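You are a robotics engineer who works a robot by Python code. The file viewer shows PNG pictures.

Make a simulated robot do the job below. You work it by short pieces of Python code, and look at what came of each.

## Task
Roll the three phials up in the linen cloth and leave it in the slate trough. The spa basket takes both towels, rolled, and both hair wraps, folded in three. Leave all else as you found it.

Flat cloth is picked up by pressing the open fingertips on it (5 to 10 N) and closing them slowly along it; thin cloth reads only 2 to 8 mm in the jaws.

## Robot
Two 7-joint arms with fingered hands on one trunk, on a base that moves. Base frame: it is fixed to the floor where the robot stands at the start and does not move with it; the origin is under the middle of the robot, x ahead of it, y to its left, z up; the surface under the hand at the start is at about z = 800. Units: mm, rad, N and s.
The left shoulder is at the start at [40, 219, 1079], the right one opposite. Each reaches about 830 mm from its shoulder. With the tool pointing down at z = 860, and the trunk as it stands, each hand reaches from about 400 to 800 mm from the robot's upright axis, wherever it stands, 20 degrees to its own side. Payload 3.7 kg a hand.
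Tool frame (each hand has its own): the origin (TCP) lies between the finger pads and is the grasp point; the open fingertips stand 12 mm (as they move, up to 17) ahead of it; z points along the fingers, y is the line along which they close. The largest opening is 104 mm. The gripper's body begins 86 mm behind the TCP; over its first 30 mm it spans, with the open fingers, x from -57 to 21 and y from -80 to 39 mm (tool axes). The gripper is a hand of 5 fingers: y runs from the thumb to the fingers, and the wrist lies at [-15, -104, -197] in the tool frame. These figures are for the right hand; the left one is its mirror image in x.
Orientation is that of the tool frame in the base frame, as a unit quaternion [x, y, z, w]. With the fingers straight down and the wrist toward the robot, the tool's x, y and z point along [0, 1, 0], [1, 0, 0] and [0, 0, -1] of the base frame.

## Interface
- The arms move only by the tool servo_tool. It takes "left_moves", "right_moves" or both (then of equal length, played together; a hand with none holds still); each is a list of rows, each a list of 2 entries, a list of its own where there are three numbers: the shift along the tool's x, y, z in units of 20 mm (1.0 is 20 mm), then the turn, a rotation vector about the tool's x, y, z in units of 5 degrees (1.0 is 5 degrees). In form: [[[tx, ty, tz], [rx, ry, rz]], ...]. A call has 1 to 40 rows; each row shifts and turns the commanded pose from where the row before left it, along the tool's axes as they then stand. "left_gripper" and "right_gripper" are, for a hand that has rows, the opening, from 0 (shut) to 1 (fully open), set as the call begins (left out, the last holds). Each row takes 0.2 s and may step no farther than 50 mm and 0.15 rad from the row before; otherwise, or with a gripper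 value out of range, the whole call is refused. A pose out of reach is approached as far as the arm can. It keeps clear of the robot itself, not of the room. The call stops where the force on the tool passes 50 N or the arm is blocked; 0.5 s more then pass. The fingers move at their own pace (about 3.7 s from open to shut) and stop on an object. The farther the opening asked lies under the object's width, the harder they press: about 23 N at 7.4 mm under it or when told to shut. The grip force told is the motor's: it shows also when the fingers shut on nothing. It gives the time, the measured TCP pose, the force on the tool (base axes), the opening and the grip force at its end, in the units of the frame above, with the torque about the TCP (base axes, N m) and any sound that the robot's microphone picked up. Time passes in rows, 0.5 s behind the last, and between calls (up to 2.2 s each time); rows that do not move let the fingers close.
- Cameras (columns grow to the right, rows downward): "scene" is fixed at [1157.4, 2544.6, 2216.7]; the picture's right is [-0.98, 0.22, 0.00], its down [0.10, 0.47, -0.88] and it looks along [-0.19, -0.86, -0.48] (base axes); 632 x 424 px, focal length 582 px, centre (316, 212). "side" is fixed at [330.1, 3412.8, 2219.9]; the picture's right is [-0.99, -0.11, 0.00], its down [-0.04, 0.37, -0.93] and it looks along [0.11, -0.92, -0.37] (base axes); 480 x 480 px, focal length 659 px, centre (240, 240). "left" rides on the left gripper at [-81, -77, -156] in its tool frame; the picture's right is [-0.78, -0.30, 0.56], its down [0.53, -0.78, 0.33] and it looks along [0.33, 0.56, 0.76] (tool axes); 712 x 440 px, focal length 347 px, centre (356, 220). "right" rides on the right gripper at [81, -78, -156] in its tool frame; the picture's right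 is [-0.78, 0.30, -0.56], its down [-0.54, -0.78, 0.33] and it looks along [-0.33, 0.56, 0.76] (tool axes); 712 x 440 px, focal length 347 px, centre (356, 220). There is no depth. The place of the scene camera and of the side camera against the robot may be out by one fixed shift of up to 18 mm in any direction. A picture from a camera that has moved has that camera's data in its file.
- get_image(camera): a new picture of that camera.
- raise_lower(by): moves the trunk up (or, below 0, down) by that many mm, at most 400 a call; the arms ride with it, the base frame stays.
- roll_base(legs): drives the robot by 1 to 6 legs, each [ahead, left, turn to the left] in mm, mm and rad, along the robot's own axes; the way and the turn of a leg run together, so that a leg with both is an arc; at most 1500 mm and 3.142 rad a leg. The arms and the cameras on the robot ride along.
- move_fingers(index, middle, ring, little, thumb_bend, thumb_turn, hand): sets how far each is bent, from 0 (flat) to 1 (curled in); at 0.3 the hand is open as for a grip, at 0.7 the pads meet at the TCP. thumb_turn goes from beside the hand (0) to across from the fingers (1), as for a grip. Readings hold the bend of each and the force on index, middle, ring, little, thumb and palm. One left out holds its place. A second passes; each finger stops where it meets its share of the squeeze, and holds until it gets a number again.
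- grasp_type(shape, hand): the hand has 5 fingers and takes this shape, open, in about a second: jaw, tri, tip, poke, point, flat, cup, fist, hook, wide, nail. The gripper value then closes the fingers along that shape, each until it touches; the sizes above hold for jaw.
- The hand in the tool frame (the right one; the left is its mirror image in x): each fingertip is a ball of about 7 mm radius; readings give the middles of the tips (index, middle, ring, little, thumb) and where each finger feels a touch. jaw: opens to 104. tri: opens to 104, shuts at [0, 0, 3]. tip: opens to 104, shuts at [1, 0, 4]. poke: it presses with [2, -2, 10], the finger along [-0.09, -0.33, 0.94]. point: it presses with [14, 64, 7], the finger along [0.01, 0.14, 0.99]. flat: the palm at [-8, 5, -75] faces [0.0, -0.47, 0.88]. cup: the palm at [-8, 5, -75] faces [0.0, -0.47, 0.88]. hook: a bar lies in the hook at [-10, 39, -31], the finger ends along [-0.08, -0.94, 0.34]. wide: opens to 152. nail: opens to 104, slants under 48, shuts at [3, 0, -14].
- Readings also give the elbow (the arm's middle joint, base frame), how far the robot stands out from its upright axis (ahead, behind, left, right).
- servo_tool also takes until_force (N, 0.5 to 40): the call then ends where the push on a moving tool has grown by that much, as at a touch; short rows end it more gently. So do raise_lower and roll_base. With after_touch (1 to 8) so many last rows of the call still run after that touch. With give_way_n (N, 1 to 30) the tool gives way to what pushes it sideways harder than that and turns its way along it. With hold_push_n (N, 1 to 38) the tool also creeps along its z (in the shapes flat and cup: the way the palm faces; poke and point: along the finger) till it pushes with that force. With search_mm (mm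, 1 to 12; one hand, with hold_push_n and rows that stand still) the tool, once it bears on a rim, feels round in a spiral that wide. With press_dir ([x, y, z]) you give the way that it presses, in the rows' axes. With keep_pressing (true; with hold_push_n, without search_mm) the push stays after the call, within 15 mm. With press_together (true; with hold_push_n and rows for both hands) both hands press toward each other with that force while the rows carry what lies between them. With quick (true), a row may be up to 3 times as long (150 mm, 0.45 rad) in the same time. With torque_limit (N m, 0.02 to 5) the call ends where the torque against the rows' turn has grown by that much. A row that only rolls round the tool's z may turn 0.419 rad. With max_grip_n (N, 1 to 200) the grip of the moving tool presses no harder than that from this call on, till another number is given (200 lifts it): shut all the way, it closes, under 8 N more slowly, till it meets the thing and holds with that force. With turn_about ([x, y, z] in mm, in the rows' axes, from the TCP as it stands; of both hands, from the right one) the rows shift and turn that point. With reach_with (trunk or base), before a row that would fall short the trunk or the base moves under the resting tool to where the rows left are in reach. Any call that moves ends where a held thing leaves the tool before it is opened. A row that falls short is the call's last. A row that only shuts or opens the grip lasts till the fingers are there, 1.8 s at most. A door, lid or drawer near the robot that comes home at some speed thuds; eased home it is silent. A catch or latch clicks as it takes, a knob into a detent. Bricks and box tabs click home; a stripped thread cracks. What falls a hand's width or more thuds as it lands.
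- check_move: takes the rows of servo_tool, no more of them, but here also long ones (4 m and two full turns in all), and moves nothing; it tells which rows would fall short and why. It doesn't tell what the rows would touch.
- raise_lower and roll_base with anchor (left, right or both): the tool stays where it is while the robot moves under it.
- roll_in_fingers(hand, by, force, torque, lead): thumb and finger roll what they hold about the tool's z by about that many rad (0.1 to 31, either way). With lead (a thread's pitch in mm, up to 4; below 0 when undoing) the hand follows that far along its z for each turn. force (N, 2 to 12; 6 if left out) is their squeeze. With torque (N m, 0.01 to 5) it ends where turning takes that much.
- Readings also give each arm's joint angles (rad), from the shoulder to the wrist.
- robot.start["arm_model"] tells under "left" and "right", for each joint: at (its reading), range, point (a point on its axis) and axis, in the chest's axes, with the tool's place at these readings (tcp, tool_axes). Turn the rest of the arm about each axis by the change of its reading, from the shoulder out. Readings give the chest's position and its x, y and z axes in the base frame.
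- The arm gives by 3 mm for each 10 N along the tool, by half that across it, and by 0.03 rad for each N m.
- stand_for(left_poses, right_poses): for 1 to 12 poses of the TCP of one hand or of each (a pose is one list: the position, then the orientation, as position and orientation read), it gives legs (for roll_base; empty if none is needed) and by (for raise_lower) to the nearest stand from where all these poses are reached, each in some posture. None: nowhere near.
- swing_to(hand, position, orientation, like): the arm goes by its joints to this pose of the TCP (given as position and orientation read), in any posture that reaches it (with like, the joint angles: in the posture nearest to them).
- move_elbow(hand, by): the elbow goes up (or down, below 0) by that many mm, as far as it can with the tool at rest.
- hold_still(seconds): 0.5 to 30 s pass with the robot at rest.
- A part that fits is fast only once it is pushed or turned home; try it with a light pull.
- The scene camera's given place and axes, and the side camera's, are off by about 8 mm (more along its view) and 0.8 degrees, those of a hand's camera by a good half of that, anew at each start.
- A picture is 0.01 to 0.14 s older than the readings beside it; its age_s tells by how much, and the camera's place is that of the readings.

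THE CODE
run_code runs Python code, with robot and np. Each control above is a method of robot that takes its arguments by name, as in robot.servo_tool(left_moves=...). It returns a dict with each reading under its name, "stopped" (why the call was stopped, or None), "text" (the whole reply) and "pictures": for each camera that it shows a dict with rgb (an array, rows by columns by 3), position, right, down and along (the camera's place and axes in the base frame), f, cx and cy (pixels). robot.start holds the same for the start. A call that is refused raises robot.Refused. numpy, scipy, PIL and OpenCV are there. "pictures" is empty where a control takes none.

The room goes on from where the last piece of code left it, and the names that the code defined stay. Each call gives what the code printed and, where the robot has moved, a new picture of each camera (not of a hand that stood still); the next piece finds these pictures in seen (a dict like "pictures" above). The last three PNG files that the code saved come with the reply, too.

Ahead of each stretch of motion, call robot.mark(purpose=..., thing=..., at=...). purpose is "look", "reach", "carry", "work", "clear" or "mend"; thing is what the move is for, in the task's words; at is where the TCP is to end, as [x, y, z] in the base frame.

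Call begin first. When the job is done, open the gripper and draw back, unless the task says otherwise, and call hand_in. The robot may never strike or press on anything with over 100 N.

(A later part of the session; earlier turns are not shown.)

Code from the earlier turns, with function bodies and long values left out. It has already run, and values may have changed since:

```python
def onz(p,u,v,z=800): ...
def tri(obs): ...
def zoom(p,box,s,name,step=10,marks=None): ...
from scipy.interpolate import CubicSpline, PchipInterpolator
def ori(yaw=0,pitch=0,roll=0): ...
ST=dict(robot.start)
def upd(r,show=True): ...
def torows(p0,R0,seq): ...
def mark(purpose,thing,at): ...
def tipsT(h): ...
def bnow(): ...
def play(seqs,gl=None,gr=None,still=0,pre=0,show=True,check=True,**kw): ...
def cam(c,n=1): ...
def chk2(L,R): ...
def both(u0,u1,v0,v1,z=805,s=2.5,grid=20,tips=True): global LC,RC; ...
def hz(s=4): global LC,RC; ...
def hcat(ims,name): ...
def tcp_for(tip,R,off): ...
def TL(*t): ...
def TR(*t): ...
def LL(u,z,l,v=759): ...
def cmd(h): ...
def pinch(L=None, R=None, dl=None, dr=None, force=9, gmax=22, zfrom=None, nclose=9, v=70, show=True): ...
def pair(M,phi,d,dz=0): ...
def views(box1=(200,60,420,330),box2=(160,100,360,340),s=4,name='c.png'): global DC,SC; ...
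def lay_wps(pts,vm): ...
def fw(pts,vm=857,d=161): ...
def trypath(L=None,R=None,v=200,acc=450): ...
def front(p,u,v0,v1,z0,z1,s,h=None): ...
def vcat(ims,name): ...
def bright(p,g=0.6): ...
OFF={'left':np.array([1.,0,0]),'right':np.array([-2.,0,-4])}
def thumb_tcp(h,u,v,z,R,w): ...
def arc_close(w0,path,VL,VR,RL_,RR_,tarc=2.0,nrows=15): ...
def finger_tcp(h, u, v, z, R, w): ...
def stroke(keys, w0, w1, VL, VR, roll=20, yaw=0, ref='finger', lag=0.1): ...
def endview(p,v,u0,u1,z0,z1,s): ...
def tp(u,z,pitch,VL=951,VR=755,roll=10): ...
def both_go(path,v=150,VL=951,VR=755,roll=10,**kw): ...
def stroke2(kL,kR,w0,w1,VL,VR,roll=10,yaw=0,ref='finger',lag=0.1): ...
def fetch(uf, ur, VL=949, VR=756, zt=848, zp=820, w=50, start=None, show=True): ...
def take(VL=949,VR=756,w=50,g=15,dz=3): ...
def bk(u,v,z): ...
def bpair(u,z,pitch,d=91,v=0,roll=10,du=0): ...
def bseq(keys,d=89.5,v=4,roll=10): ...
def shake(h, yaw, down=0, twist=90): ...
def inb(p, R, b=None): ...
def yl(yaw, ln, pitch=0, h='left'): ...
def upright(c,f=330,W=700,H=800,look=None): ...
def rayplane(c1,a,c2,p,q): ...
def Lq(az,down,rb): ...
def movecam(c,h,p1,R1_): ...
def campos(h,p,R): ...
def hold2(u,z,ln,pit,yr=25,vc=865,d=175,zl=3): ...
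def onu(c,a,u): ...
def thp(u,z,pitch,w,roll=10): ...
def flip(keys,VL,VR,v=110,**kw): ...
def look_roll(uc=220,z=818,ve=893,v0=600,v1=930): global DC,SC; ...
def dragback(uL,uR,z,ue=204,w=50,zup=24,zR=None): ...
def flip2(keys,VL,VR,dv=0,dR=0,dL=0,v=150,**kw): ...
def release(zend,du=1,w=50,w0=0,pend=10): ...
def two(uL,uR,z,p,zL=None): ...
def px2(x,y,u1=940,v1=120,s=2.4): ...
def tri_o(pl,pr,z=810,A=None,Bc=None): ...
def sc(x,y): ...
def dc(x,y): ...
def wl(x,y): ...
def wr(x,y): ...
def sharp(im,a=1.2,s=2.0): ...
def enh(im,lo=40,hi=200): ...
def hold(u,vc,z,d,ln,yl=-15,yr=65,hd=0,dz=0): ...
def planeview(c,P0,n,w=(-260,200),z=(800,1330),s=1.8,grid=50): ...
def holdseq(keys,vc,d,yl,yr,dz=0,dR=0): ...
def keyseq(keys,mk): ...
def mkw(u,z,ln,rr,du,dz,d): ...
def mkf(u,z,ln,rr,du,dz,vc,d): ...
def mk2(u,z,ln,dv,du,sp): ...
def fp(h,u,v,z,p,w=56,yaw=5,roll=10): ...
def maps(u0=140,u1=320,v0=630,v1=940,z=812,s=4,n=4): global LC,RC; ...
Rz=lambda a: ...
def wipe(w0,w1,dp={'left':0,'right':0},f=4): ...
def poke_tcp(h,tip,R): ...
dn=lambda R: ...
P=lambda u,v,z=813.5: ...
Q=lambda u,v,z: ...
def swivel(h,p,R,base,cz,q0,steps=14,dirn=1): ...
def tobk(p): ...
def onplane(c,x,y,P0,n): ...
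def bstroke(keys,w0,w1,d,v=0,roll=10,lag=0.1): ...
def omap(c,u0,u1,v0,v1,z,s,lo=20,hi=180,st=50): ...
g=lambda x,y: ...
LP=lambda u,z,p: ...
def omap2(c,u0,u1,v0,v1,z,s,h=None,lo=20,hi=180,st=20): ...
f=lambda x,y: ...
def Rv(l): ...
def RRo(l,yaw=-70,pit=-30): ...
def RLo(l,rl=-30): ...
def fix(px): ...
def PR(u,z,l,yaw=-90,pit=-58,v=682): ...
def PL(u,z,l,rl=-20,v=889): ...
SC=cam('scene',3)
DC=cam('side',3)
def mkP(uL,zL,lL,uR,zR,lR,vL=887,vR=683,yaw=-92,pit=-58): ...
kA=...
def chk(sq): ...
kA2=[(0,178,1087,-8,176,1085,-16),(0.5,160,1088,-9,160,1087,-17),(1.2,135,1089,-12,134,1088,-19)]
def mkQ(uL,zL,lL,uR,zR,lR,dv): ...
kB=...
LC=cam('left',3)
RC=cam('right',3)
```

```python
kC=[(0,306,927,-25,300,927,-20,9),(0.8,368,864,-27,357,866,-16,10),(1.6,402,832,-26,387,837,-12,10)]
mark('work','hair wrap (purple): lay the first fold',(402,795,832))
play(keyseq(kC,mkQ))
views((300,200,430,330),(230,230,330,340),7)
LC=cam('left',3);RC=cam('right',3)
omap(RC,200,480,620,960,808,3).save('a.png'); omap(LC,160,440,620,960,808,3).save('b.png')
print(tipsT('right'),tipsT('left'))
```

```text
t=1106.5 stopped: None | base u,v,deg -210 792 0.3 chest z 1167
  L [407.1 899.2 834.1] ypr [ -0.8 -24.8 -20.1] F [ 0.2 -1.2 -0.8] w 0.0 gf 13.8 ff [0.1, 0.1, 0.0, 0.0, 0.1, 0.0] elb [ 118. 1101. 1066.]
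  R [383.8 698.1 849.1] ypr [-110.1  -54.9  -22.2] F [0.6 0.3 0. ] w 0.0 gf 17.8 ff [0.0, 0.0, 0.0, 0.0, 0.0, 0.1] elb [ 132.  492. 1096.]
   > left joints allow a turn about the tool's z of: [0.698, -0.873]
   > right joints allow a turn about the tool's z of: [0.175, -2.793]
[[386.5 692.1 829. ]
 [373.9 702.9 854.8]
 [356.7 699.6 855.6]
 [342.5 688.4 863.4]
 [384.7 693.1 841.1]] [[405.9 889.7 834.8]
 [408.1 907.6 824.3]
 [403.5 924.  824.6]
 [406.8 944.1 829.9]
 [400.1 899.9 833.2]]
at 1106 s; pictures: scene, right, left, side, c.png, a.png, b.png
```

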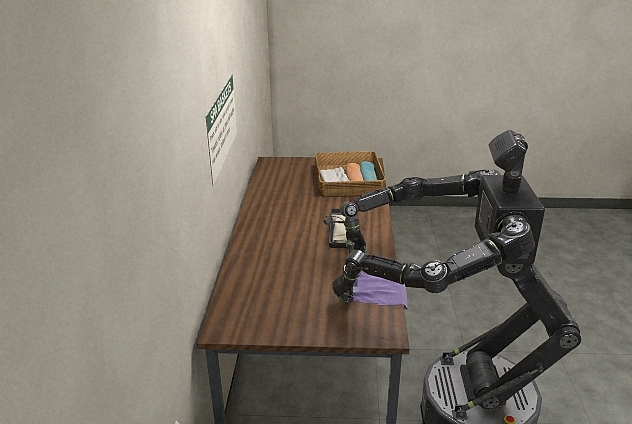

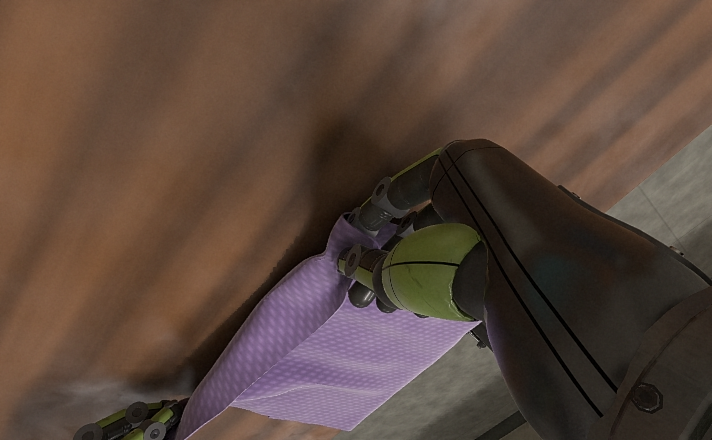

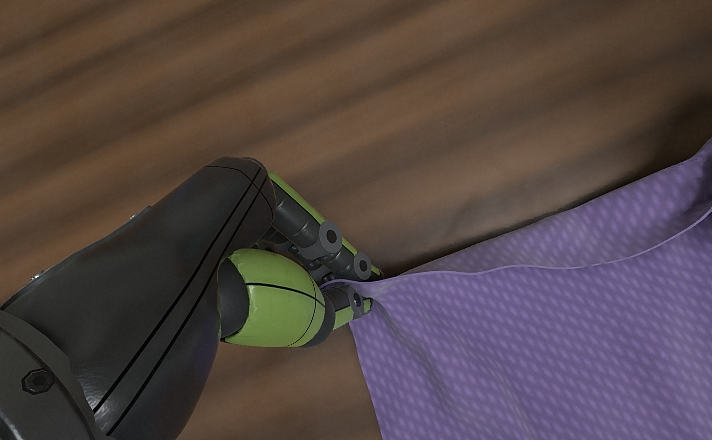

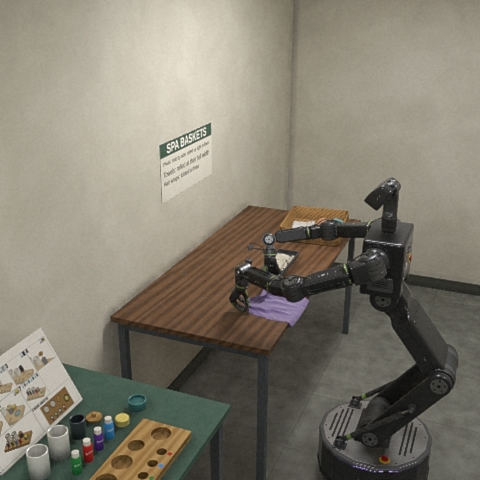

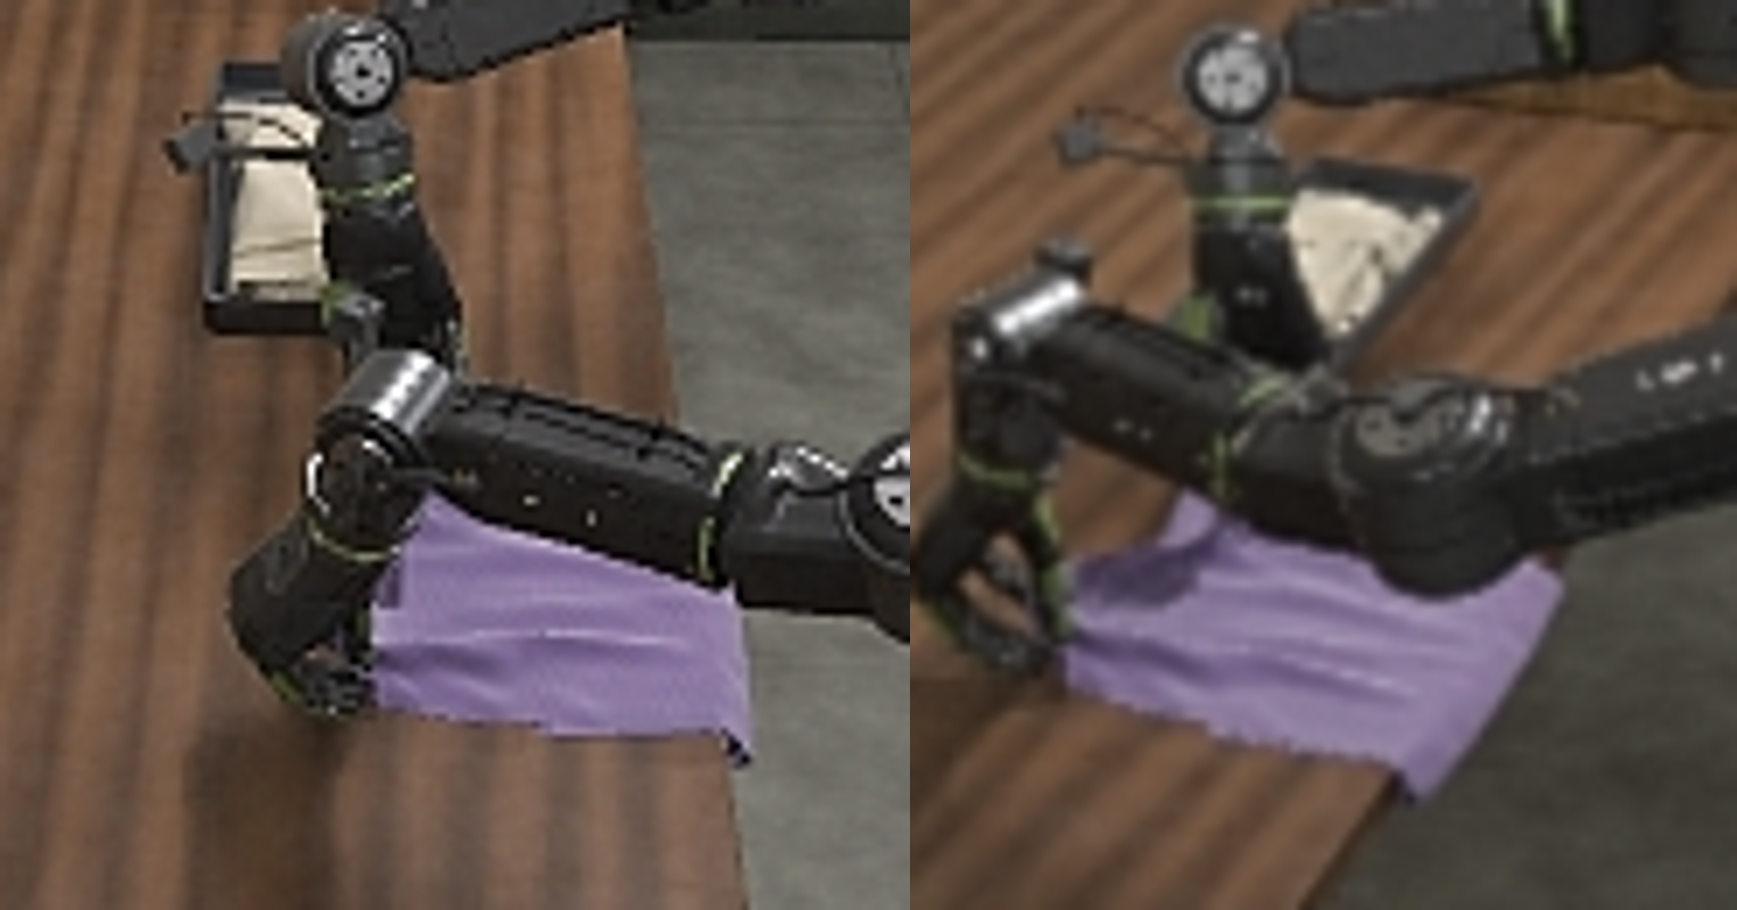

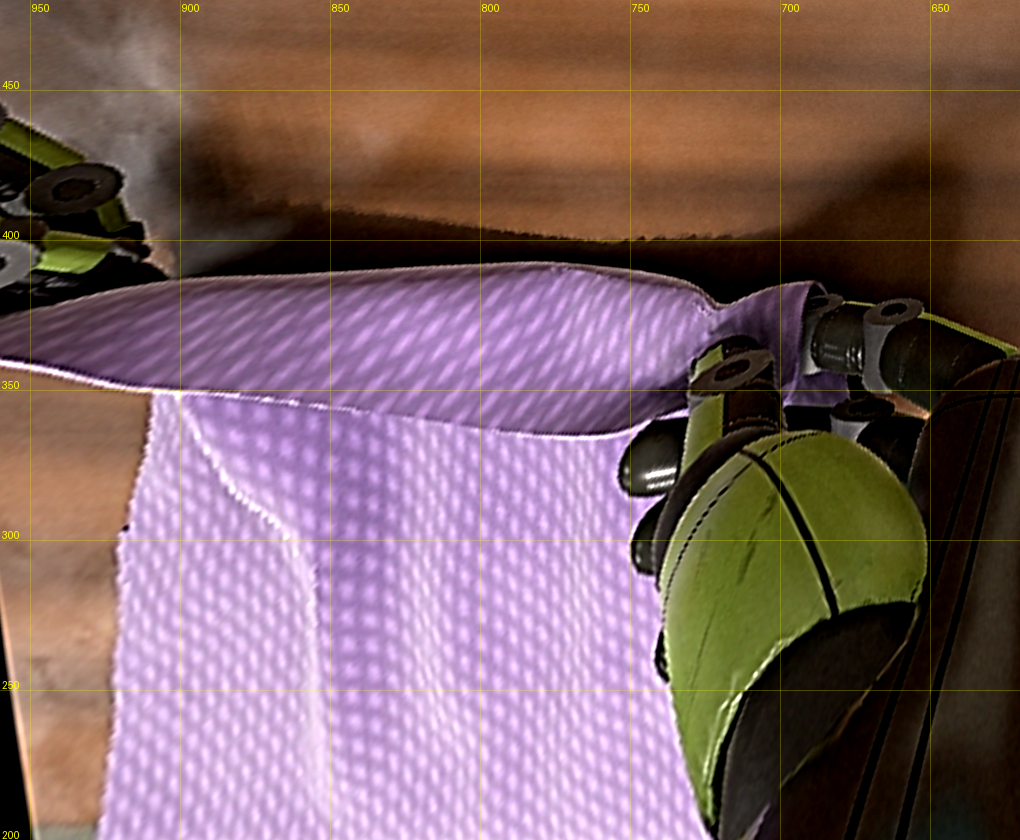

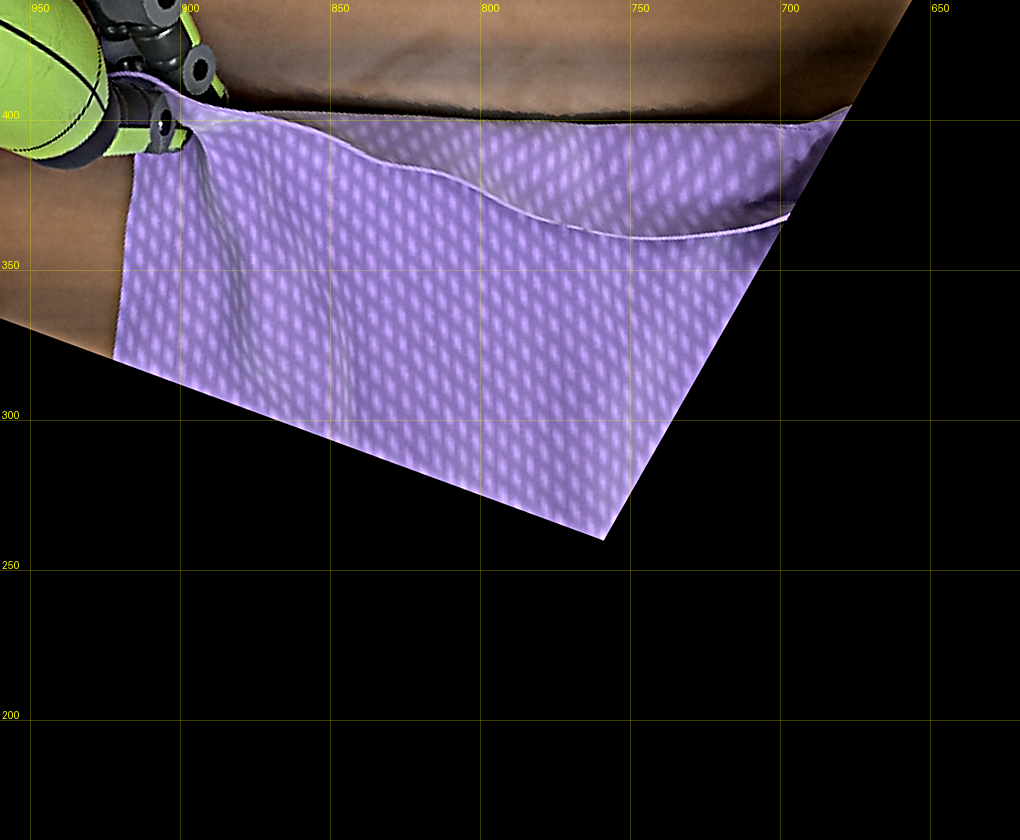

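```python
s2=7*130/110
def tt(a,b): return tri([(SC,300+a[0]/7,200+a[1]/7),(DC,230+(b[0]-910)/s2,230+b[1]/s2)])
try:
    print(tt((745,765),(1415,803)), tt((725,735),(1392,768)))
except Exception as e: print(e)
print(ST['right_finger bends'] if 'right_finger bends' in ST else [k for k in ST if k.startswith('right')])
zoom(RC,(280,150,520,440),4,'a.png',step=0)
```

```text
(array([172.6, 894.9, 769.3]), [np.float64(4.818007644909993), np.float64(4.8180076449098825)]) (array([185.7, 894.7, 788.9]), [np.float64(3.8369186066774894), np.float64(3.8369186066777545)])
['right_position', 'right_orientation', 'right_force', 'right_wrist_torque', 'right_grip_width', 'right_grip_force', 'right_shape', 'right_bend', 'right_finger forces', 'right_fingertips', 'right_joint angles', 'right_elbow', "right joints allow a turn about the tool's z of", 'right_mean force', 'right_touch', 'right hand out of reach, approached as far as the arm can']
at 1106 s; pictures: a.png
```

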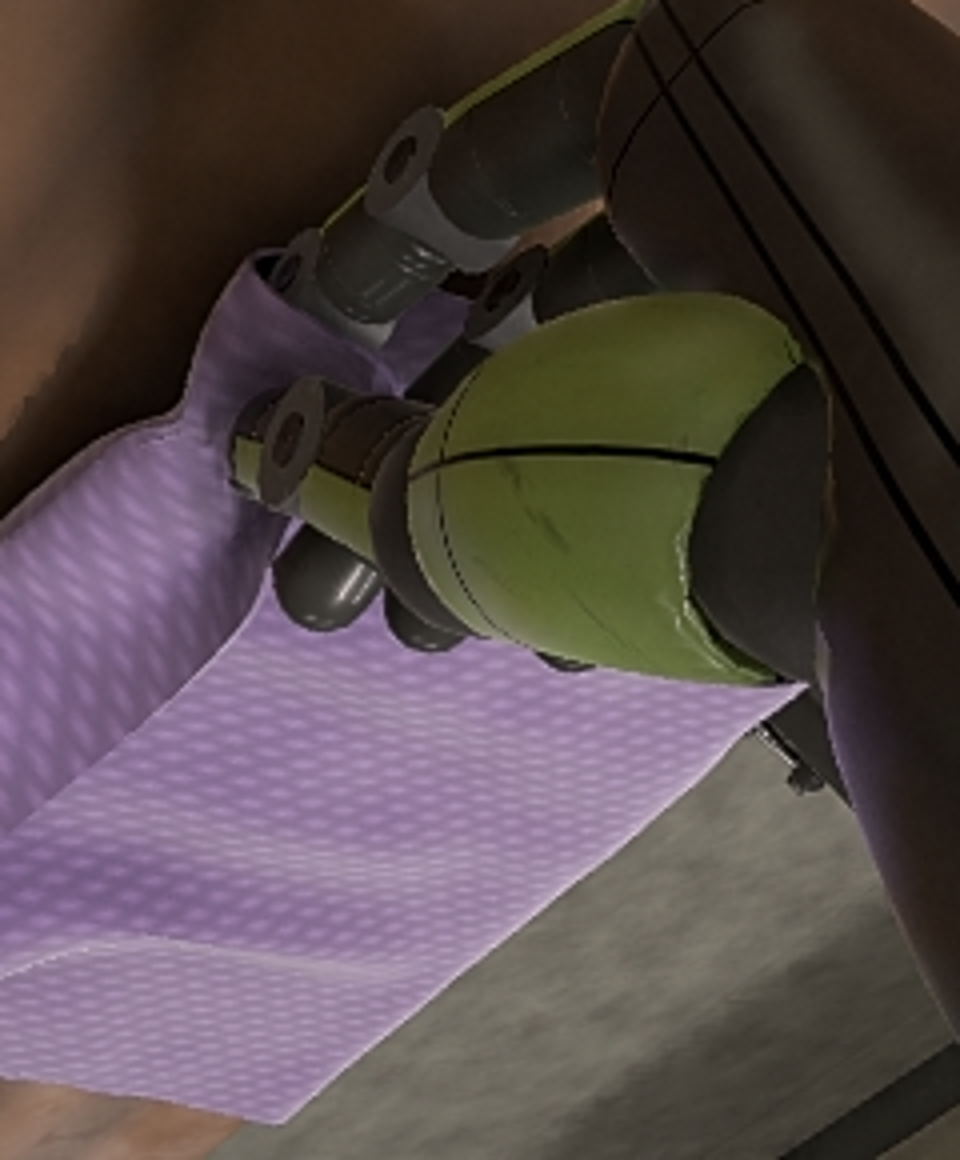

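```python
print(ST['right_bend'],ST['left_bend'])
tl=tipsT('left')[4]-OFF['left']; print(tl, cmd('left')[0])
def relseq(w1=34):
    KL=np.array([(0,tl[0],tl[2],-26,20),(0.4,tl[0]+3,831,-17,18),(0.8,tl[0]+14,826,-5,15),(1.5,tl[0]+44,822,7,12),(2.2,tl[0]+50,866,12,10)],float)
    KR=np.array([(0,387,837,-12),(0.4,398,835,-11),(0.8,414,832,-9),(1.5,442,831,-4),(2.2,448,876,0)],float)
    fl=PchipInterpolator(KL[:,0],KL[:,1:]); fr=PchipInterpolator(KR[:,0],KR[:,1:]); sq={'left':[],'right':[]}
    for k in range(1,12):
        t=0.2*k; u,z,p,r=fl(min(t,2.2)); w=min(w1,28*(t+0.1)); R=ori(0,p,-r)
        q=thumb_tcp('left',u,0,z,R,w); q[1]=cmd('left')[0][1]; sq['left'].append((q,R))
        u,z,l=fr(min(t,2.2)); sq['right'].append(PR(u,z,l,-92,-58,693.5))
    return sq
sq=relseq(); chk(sq)
for k,(q,R) in enumerate(sq['left']):
    w=min(34,28*(0.2*k+0.3)); print(q.round(), [(q+R@np.array(t))[2].round() for t in([-6,w/2+7,4],[11,w/2+7,4],[27,w/2+8,0],[42,w/2+10,-13],[0,-w/2-8,3])])
```

```text
[0.6, 0.73, 0.72, 0.72, 0.7, 1.0] [0.71, 0.7, 0.72, 0.72, 0.7, 1.0]
[395.1 899.9 833.2] [407.1 899.2 834.1]
right hand would fall short: row 7 (row 7: the arm is stretched; short by 9.0 mm and 0.035 rad; another posture of the arm reaches the last pose; with reach_with the robot looks for a place from which the rows are in reach)
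[413. 899. 831.] [np.float64(825.0), np.float64(820.0), np.float64(818.0), np.float64(824.0), np.float64(833.0)]
[418. 899. 829.] [np.float64(824.0), np.float64(819.0), np.float64(817.0), np.float64(824.0), np.float64(831.0)]
[425. 899. 828.] [np.float64(823.0), np.float64(818.0), np.float64(817.0), np.float64(825.0), np.float64(829.0)]
[434. 899. 827.] [np.float64(823.0), np.float64(819.0), np.float64(818.0), np.float64(827.0), np.float64(826.0)]
[446. 899. 827.] [np.float64(824.0), np.float64(820.0), np.float64(820.0), np.float64(829.0), np.float64(824.0)]
[458. 899. 827.] [np.float64(826.0), np.float64(822.0), np.float64(822.0), np.float64(832.0), np.float64(823.0)]
[466. 899. 828.] [np.float64(827.0), np.float64(824.0), np.float64(824.0), np.float64(834.0), np.float64(822.0)]
[469. 899. 830.] [np.float64(830.0), np.float64(827.0), np.float64(828.0), np.float64(838.0), np.float64(823.0)]
[472. 899. 839.] [np.float64(841.0), np.float64(837.0), np.float64(838.0), np.float64(848.0), np.float64(832.0)]
[473. 899. 855.] [np.float64(857.0), np.float64(854.0), np.float64(855.0), np.float64(865.0), np.float64(847.0)]
[473. 899. 874.] [np.float64(876.0), np.float64(873.0), np.float64(875.0), np.float64(885.0), np.float64(866.0)]
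at 1106 s; pictures: scene, side
```

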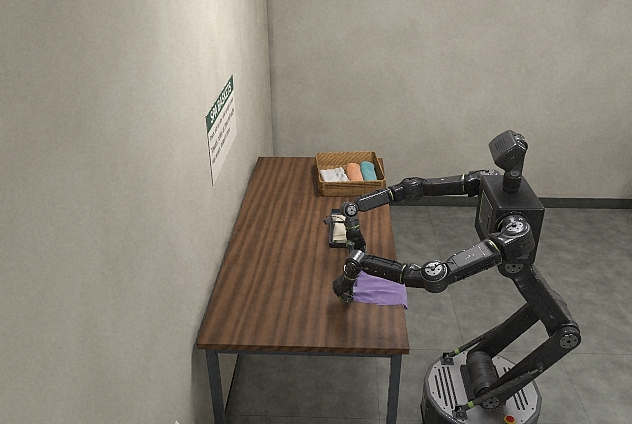

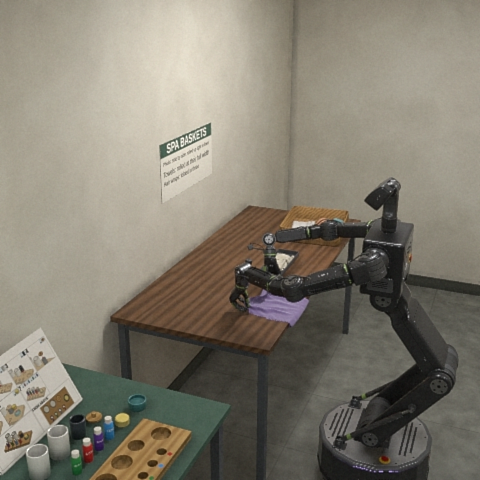

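```python
def relseq(w1=34):
    KL=np.array([(0,tl[0],tl[2],-26,20),(0.4,tl[0]+3,831,-17,18),(0.8,tl[0]+14,825,-5,15),(1.5,tl[0]+44,820,7,12),(2.2,tl[0]+50,866,12,10)],float)
    KR=np.array([(0,387,837,-12),(0.4,398,835,-9),(0.8,414,832,-4),(1.5,442,830,6),(2.2,448,876,10)],float)
    fl=PchipInterpolator(KL[:,0],KL[:,1:]); fr=PchipInterpolator(KR[:,0],KR[:,1:]); sq={'left':[],'right':[]}
    for k in range(1,12):
        t=0.2*k; u,z,p,r=fl(min(t,2.2)); w=min(w1,28*(t+0.1)); R=ori(0,p,-r)
        q=thumb_tcp('left',u,0,z,R,w); q[1]=cmd('left')[0][1]; sq['left'].append((q,R))
        u,z,l=fr(min(t,2.2)); sq['right'].append(PR(u,z,l,-92,-58,693.5))
    return sq
sq=relseq()
t=robot.check_move(**{h+'_moves':torows(*cmd(h),sq[h]) for h in sq})['text']
assert 'fall short' not in t, t
mark('clear','hair wrap (purple): let go and brush the hem flat',(448,795,870))
r=upd(robot.move_fingers(thumb_bend=0.5,hand='right'),True)
print(ST['right_bend'],tipsT('right'))
play(sq,gl=34/104)
views((300,200,430,330),(230,230,330,340),7)
LC=cam('left',3);RC=cam('right',3)
omap(RC,200,480,620,960,808,3).save('a.png'); omap(LC,200,480,620,960,808,3).save('b.png')
```

```text
t=1107.8 stopped: None | base u,v,deg -210 792 0.3 chest z 1167
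  L [406.8 899.2 834.6] ypr [ -0.9 -24.9 -20.1] F [ 0.4 -1.  -0.9] w 0.0 gf 13.9 ff [0.0, 0.0, 0.0, 0.0, 0.1, 0.0] elb [ 118. 1101. 1066.]
  R [384.1 698.1 849.6] ypr [-110.   -55.2  -22.5] F [ 0.5  0.3 -0.3] w 19.8 gf 0.1 ff [0.0, 0.0, 0.0, 0.1, 0.0, 0.0] elb [ 133.  493. 1096.]
[0.73, 0.74, 0.72, 0.72, 0.58, 1.0] [[388.8 697.  846.3]
 [376.1 703.2 858.4]
 [357.  699.4 856.1]
 [342.9 688.  863.9]
 [385.8 717.5 874.6]]
t=1110.5 stopped: None | base u,v,deg -210 792 0.3 chest z 1167
  L [473.  899.  875.6] ypr [ -0.2  13.  -10.1] F [ 0.7 -0.8 -0.7] w 33.7 gf 0.2 ff [0.1, 0.0, 0.0, 0.0, 0.0, 0.0] elb [ 102. 1139. 1062.]
  R [442.  699.  887.9] ypr [-76.5 -56.7  17.2] F [ 0.6  0.4 -0.1] w 22.4 gf 0.1 ff [0.0, 0.0, 0.0, 0.0, 0.1, 0.1] elb [ 127.  463. 1113.]
   > left joints allow a turn about the tool's z of: [0.349, -1.396]
   > right joints allow a turn about the tool's z of: [0.349, -1.222]
at 1111 s; pictures: scene, right, left, side, c.png, a.png, b.png
```

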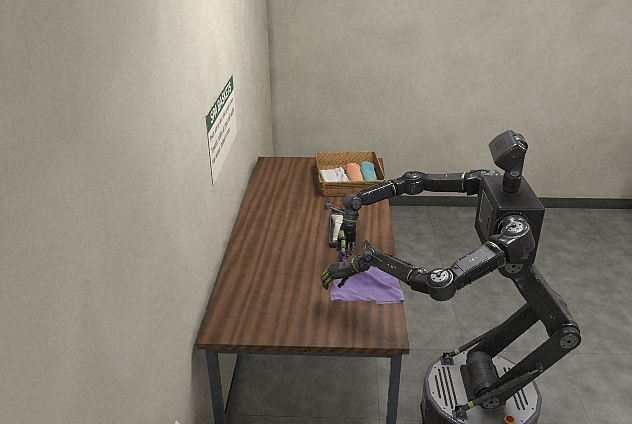

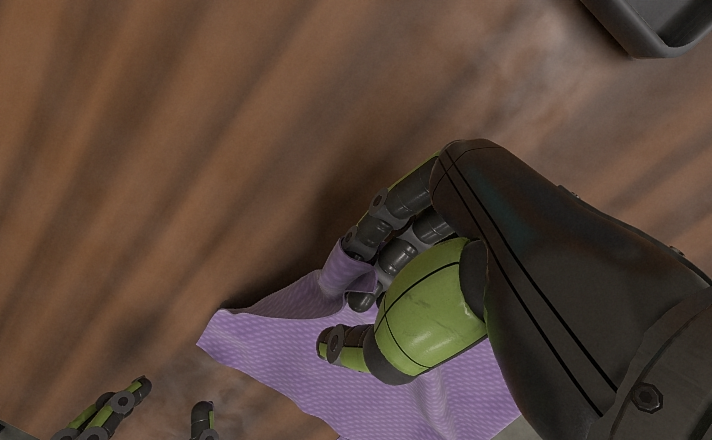

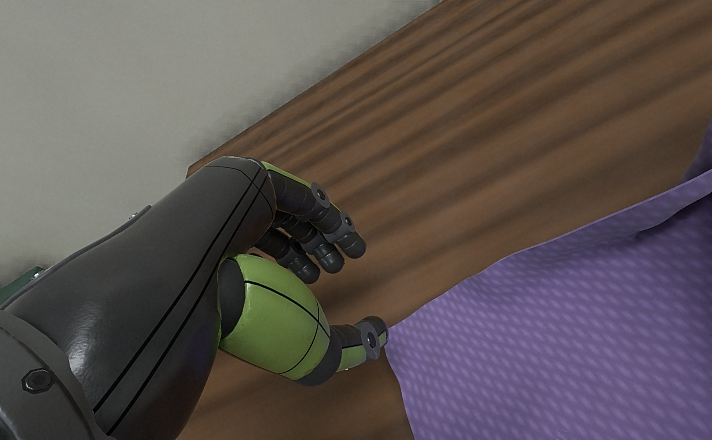

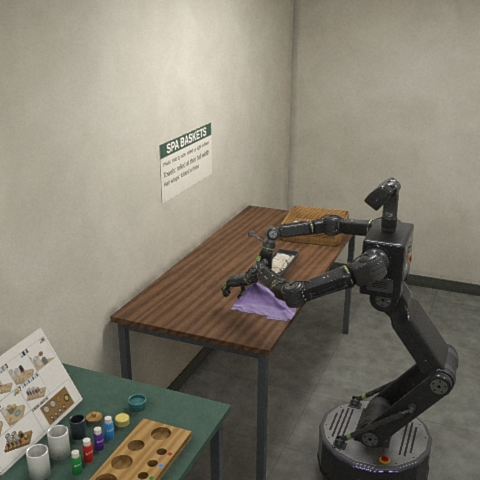

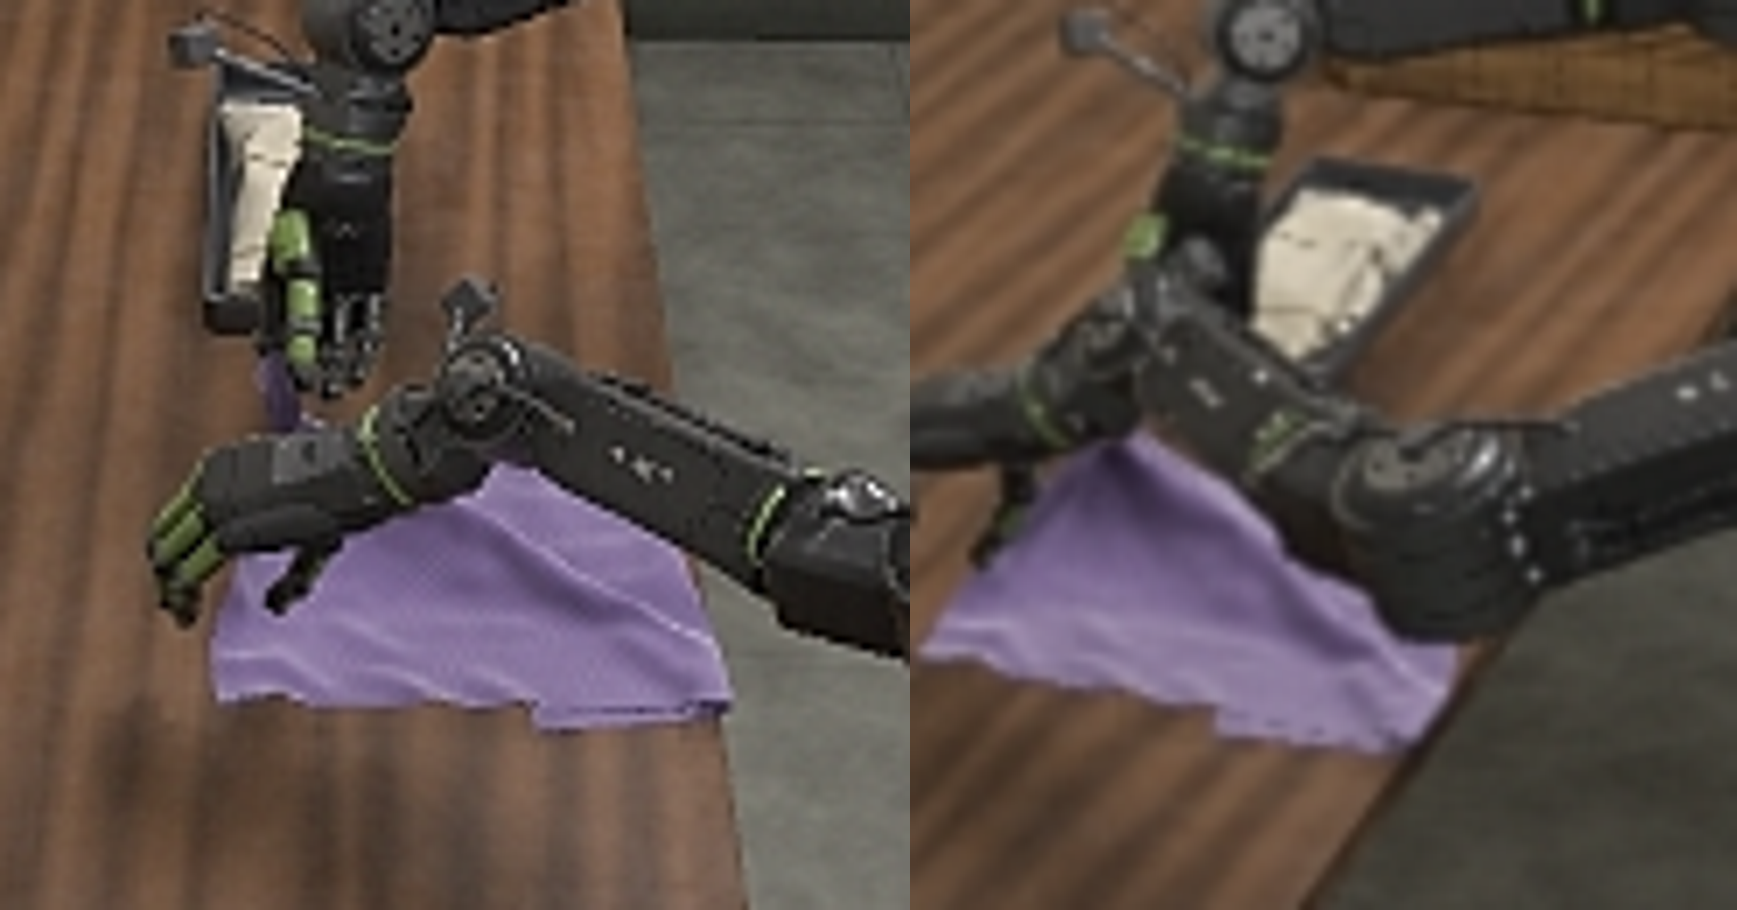

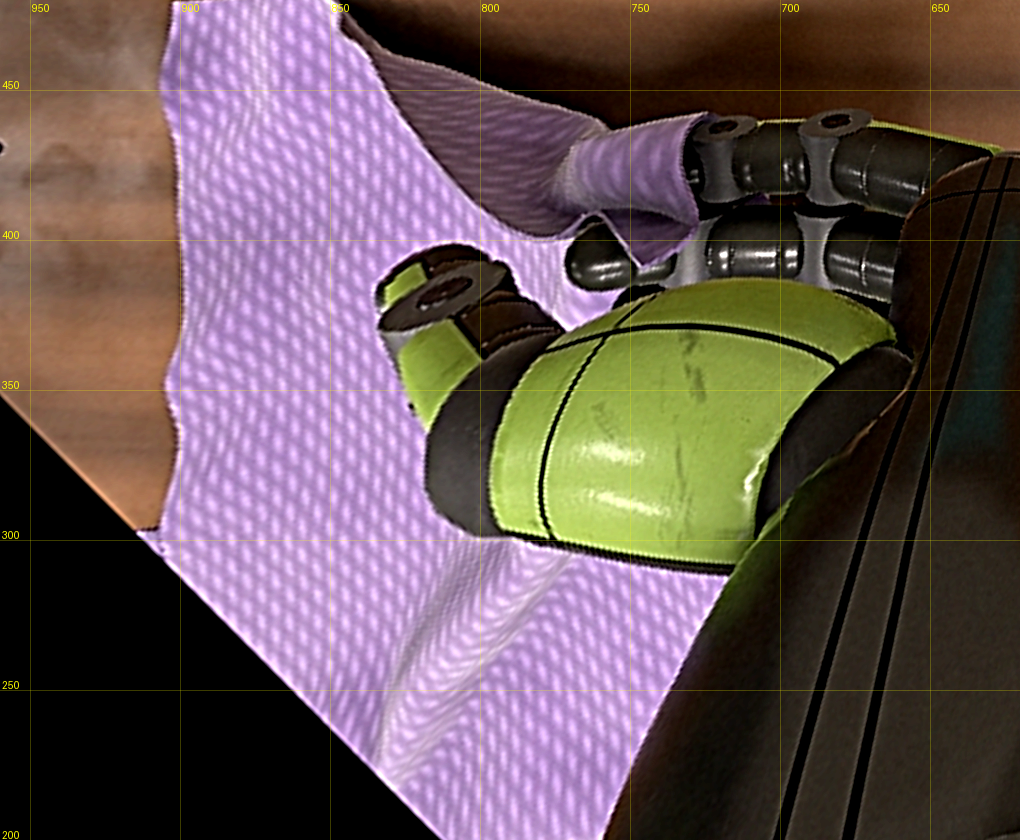

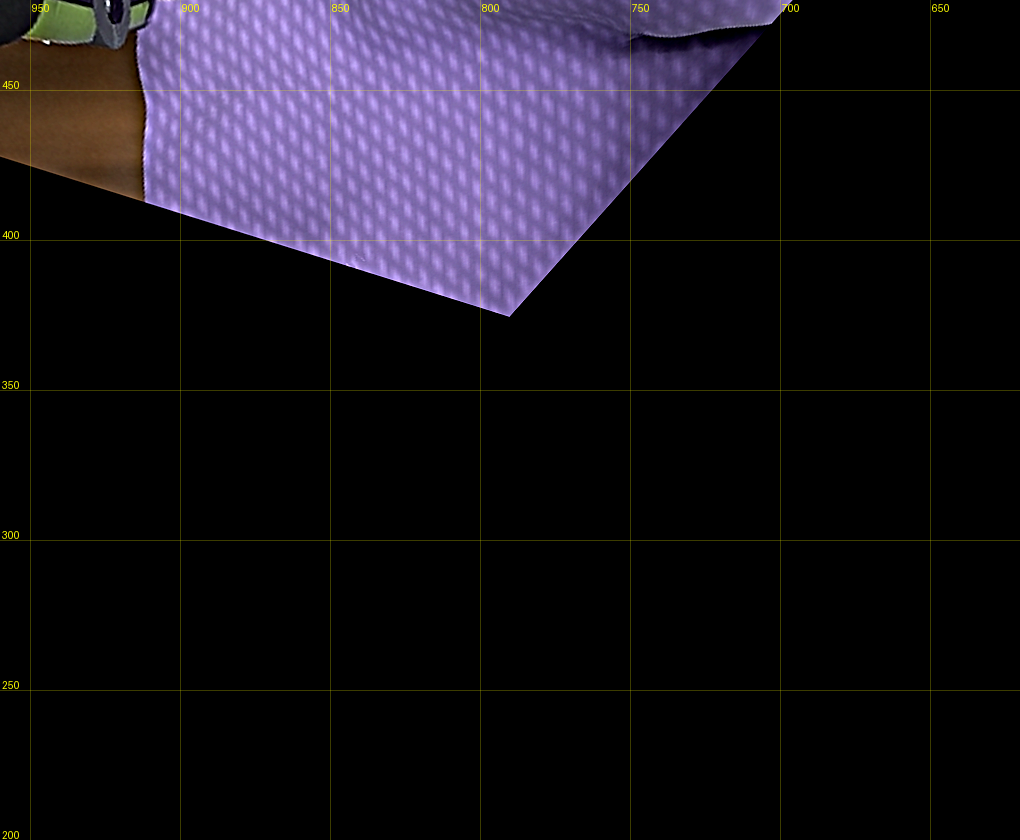

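```python
SC=cam('scene',6);DC=cam('side',6)
omap(SC,140,540,600,980,807,2.5).save('a.png'); omap(DC,140,540,600,980,807,2.5).save('b.png')
zoom(RC,(170,200,520,440),4,'c.png',step=0)
print(tipsT('right'),ST['right_bend'])
```

```text
[[447.6 697.9 886.5]
 [431.3 704.  893.1]
 [414.4 700.2 883.8]
 [398.5 688.7 885.7]
 [433.  719.9 914.1]] [0.73, 0.74, 0.72, 0.72, 0.58, 1.0]
at 1111 s; pictures: a.png, b.png, c.png
```

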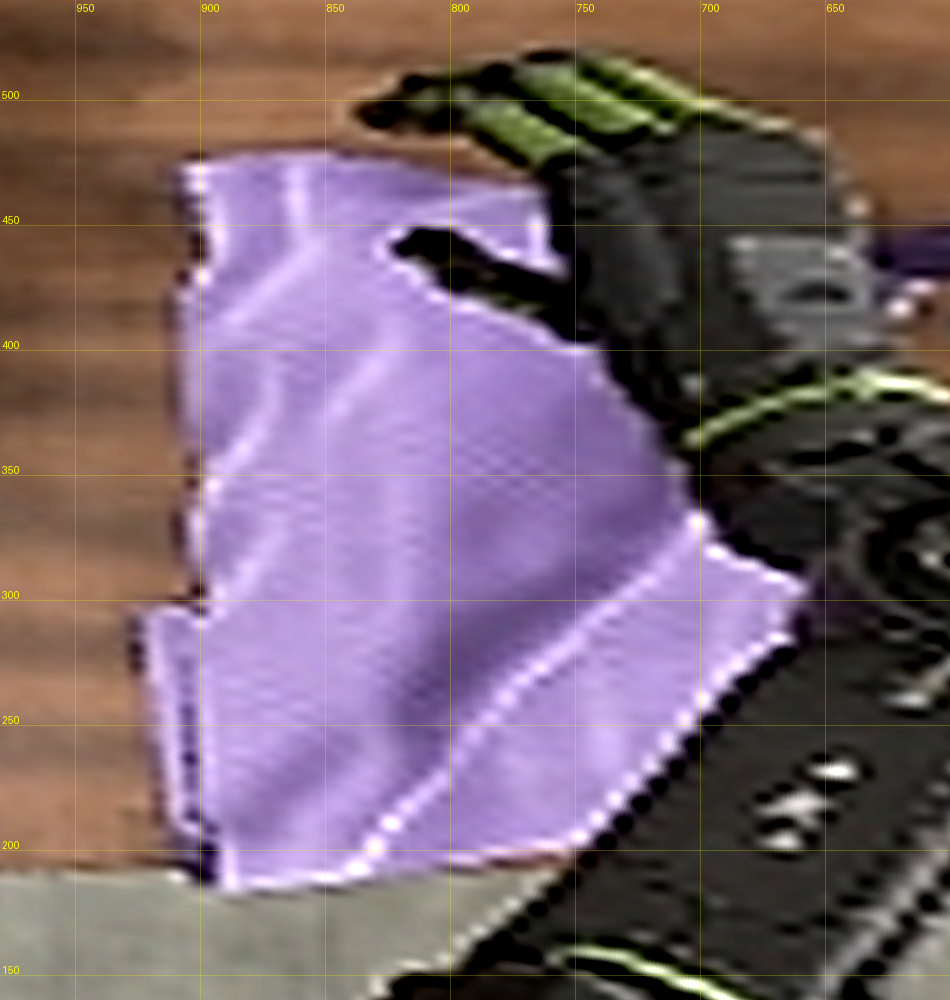

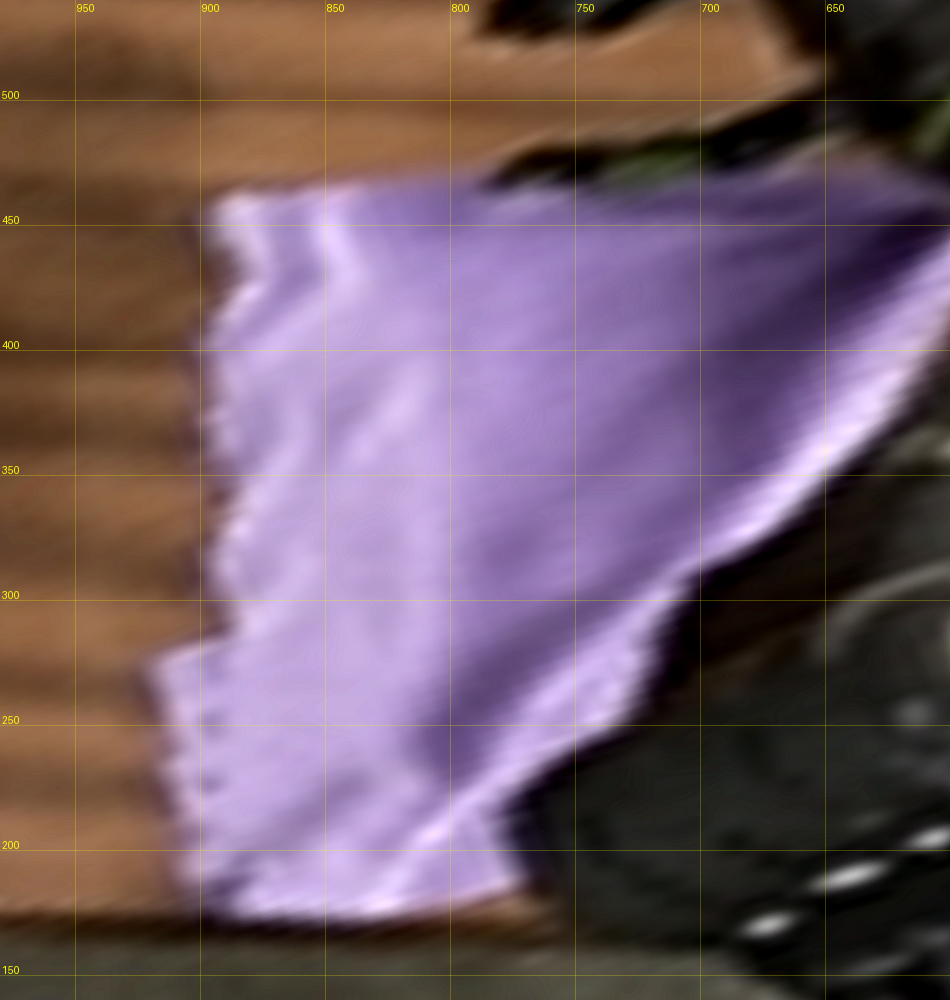

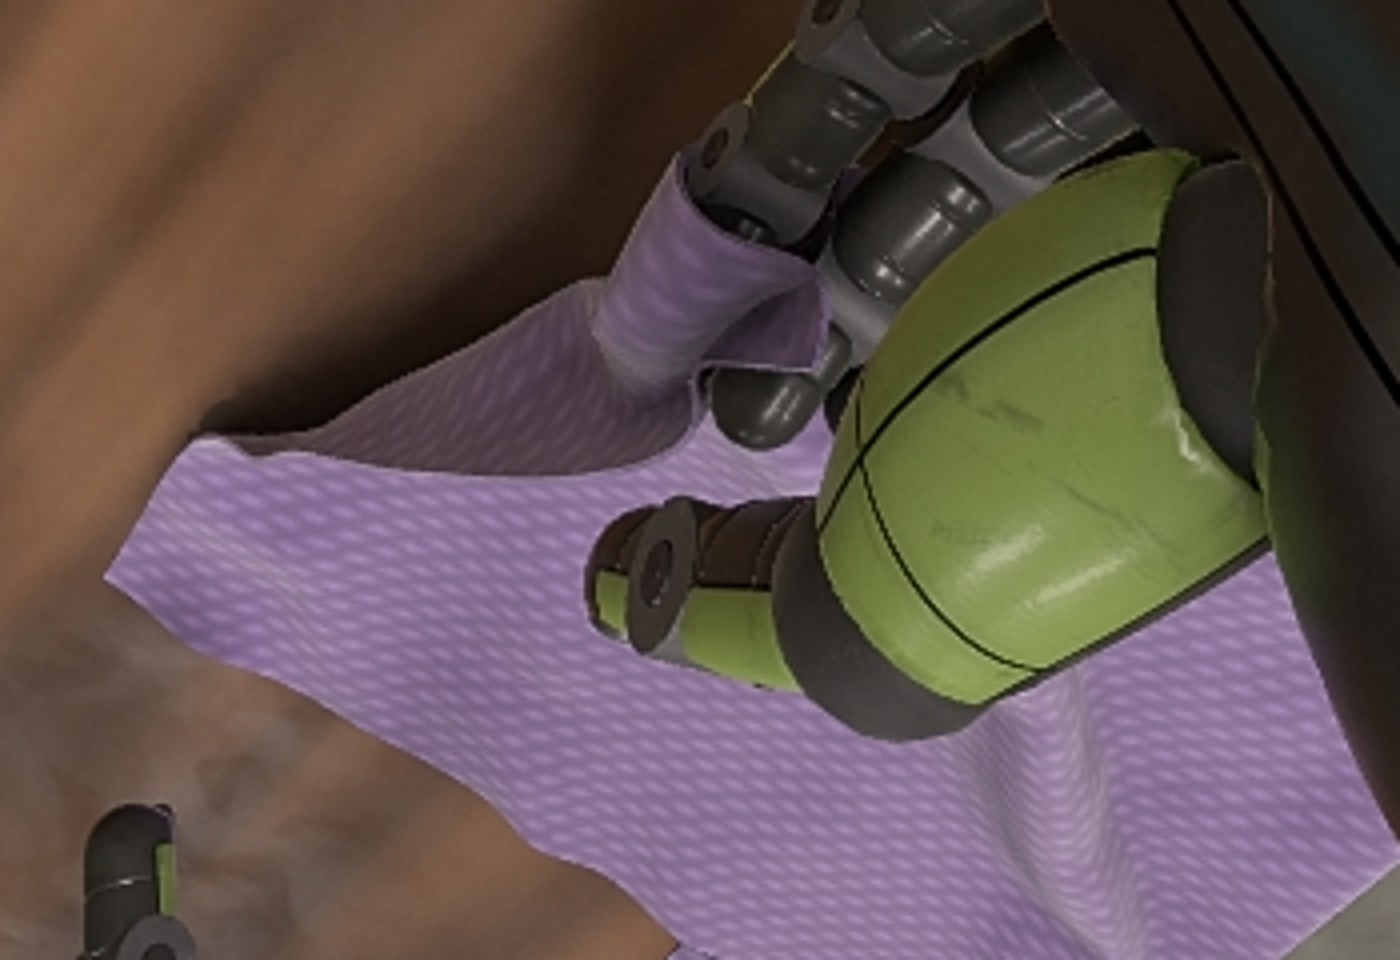

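```python
LC=cam('left',4);RC=cam('right',4)
omap2(LC,380,560,760,980,806,4,'left').save('a.png'); omap2(RC,280,540,700,980,806,4,'right').save('b.png')
print(onz(RC,196,344,806),onz(LC,388,333,806))
print({k:ST[k] for k in ST if 'stands' in k or 'trunk' in k})
Rl=ori(0,0,-4)
print(trypath(L=[(np.array([452,886,840.]),ori(0,4,-6)),(np.array([450,886,814.]),Rl)],R=[PR(450,862,8,-92,-58,688),PR(448,842,6,-92,-58,683)]))
```

```text
[479.4 903.9 806. ] [478.6 909.5 806. ]
{'trunk travel left (down, up)': [-404.0, 67.0], 'stands out': [730.0, 340.0, 420.0, 400.0]}
N=5 every row is in reach
at 1111 s; pictures: scene, side, a.png, b.png
```

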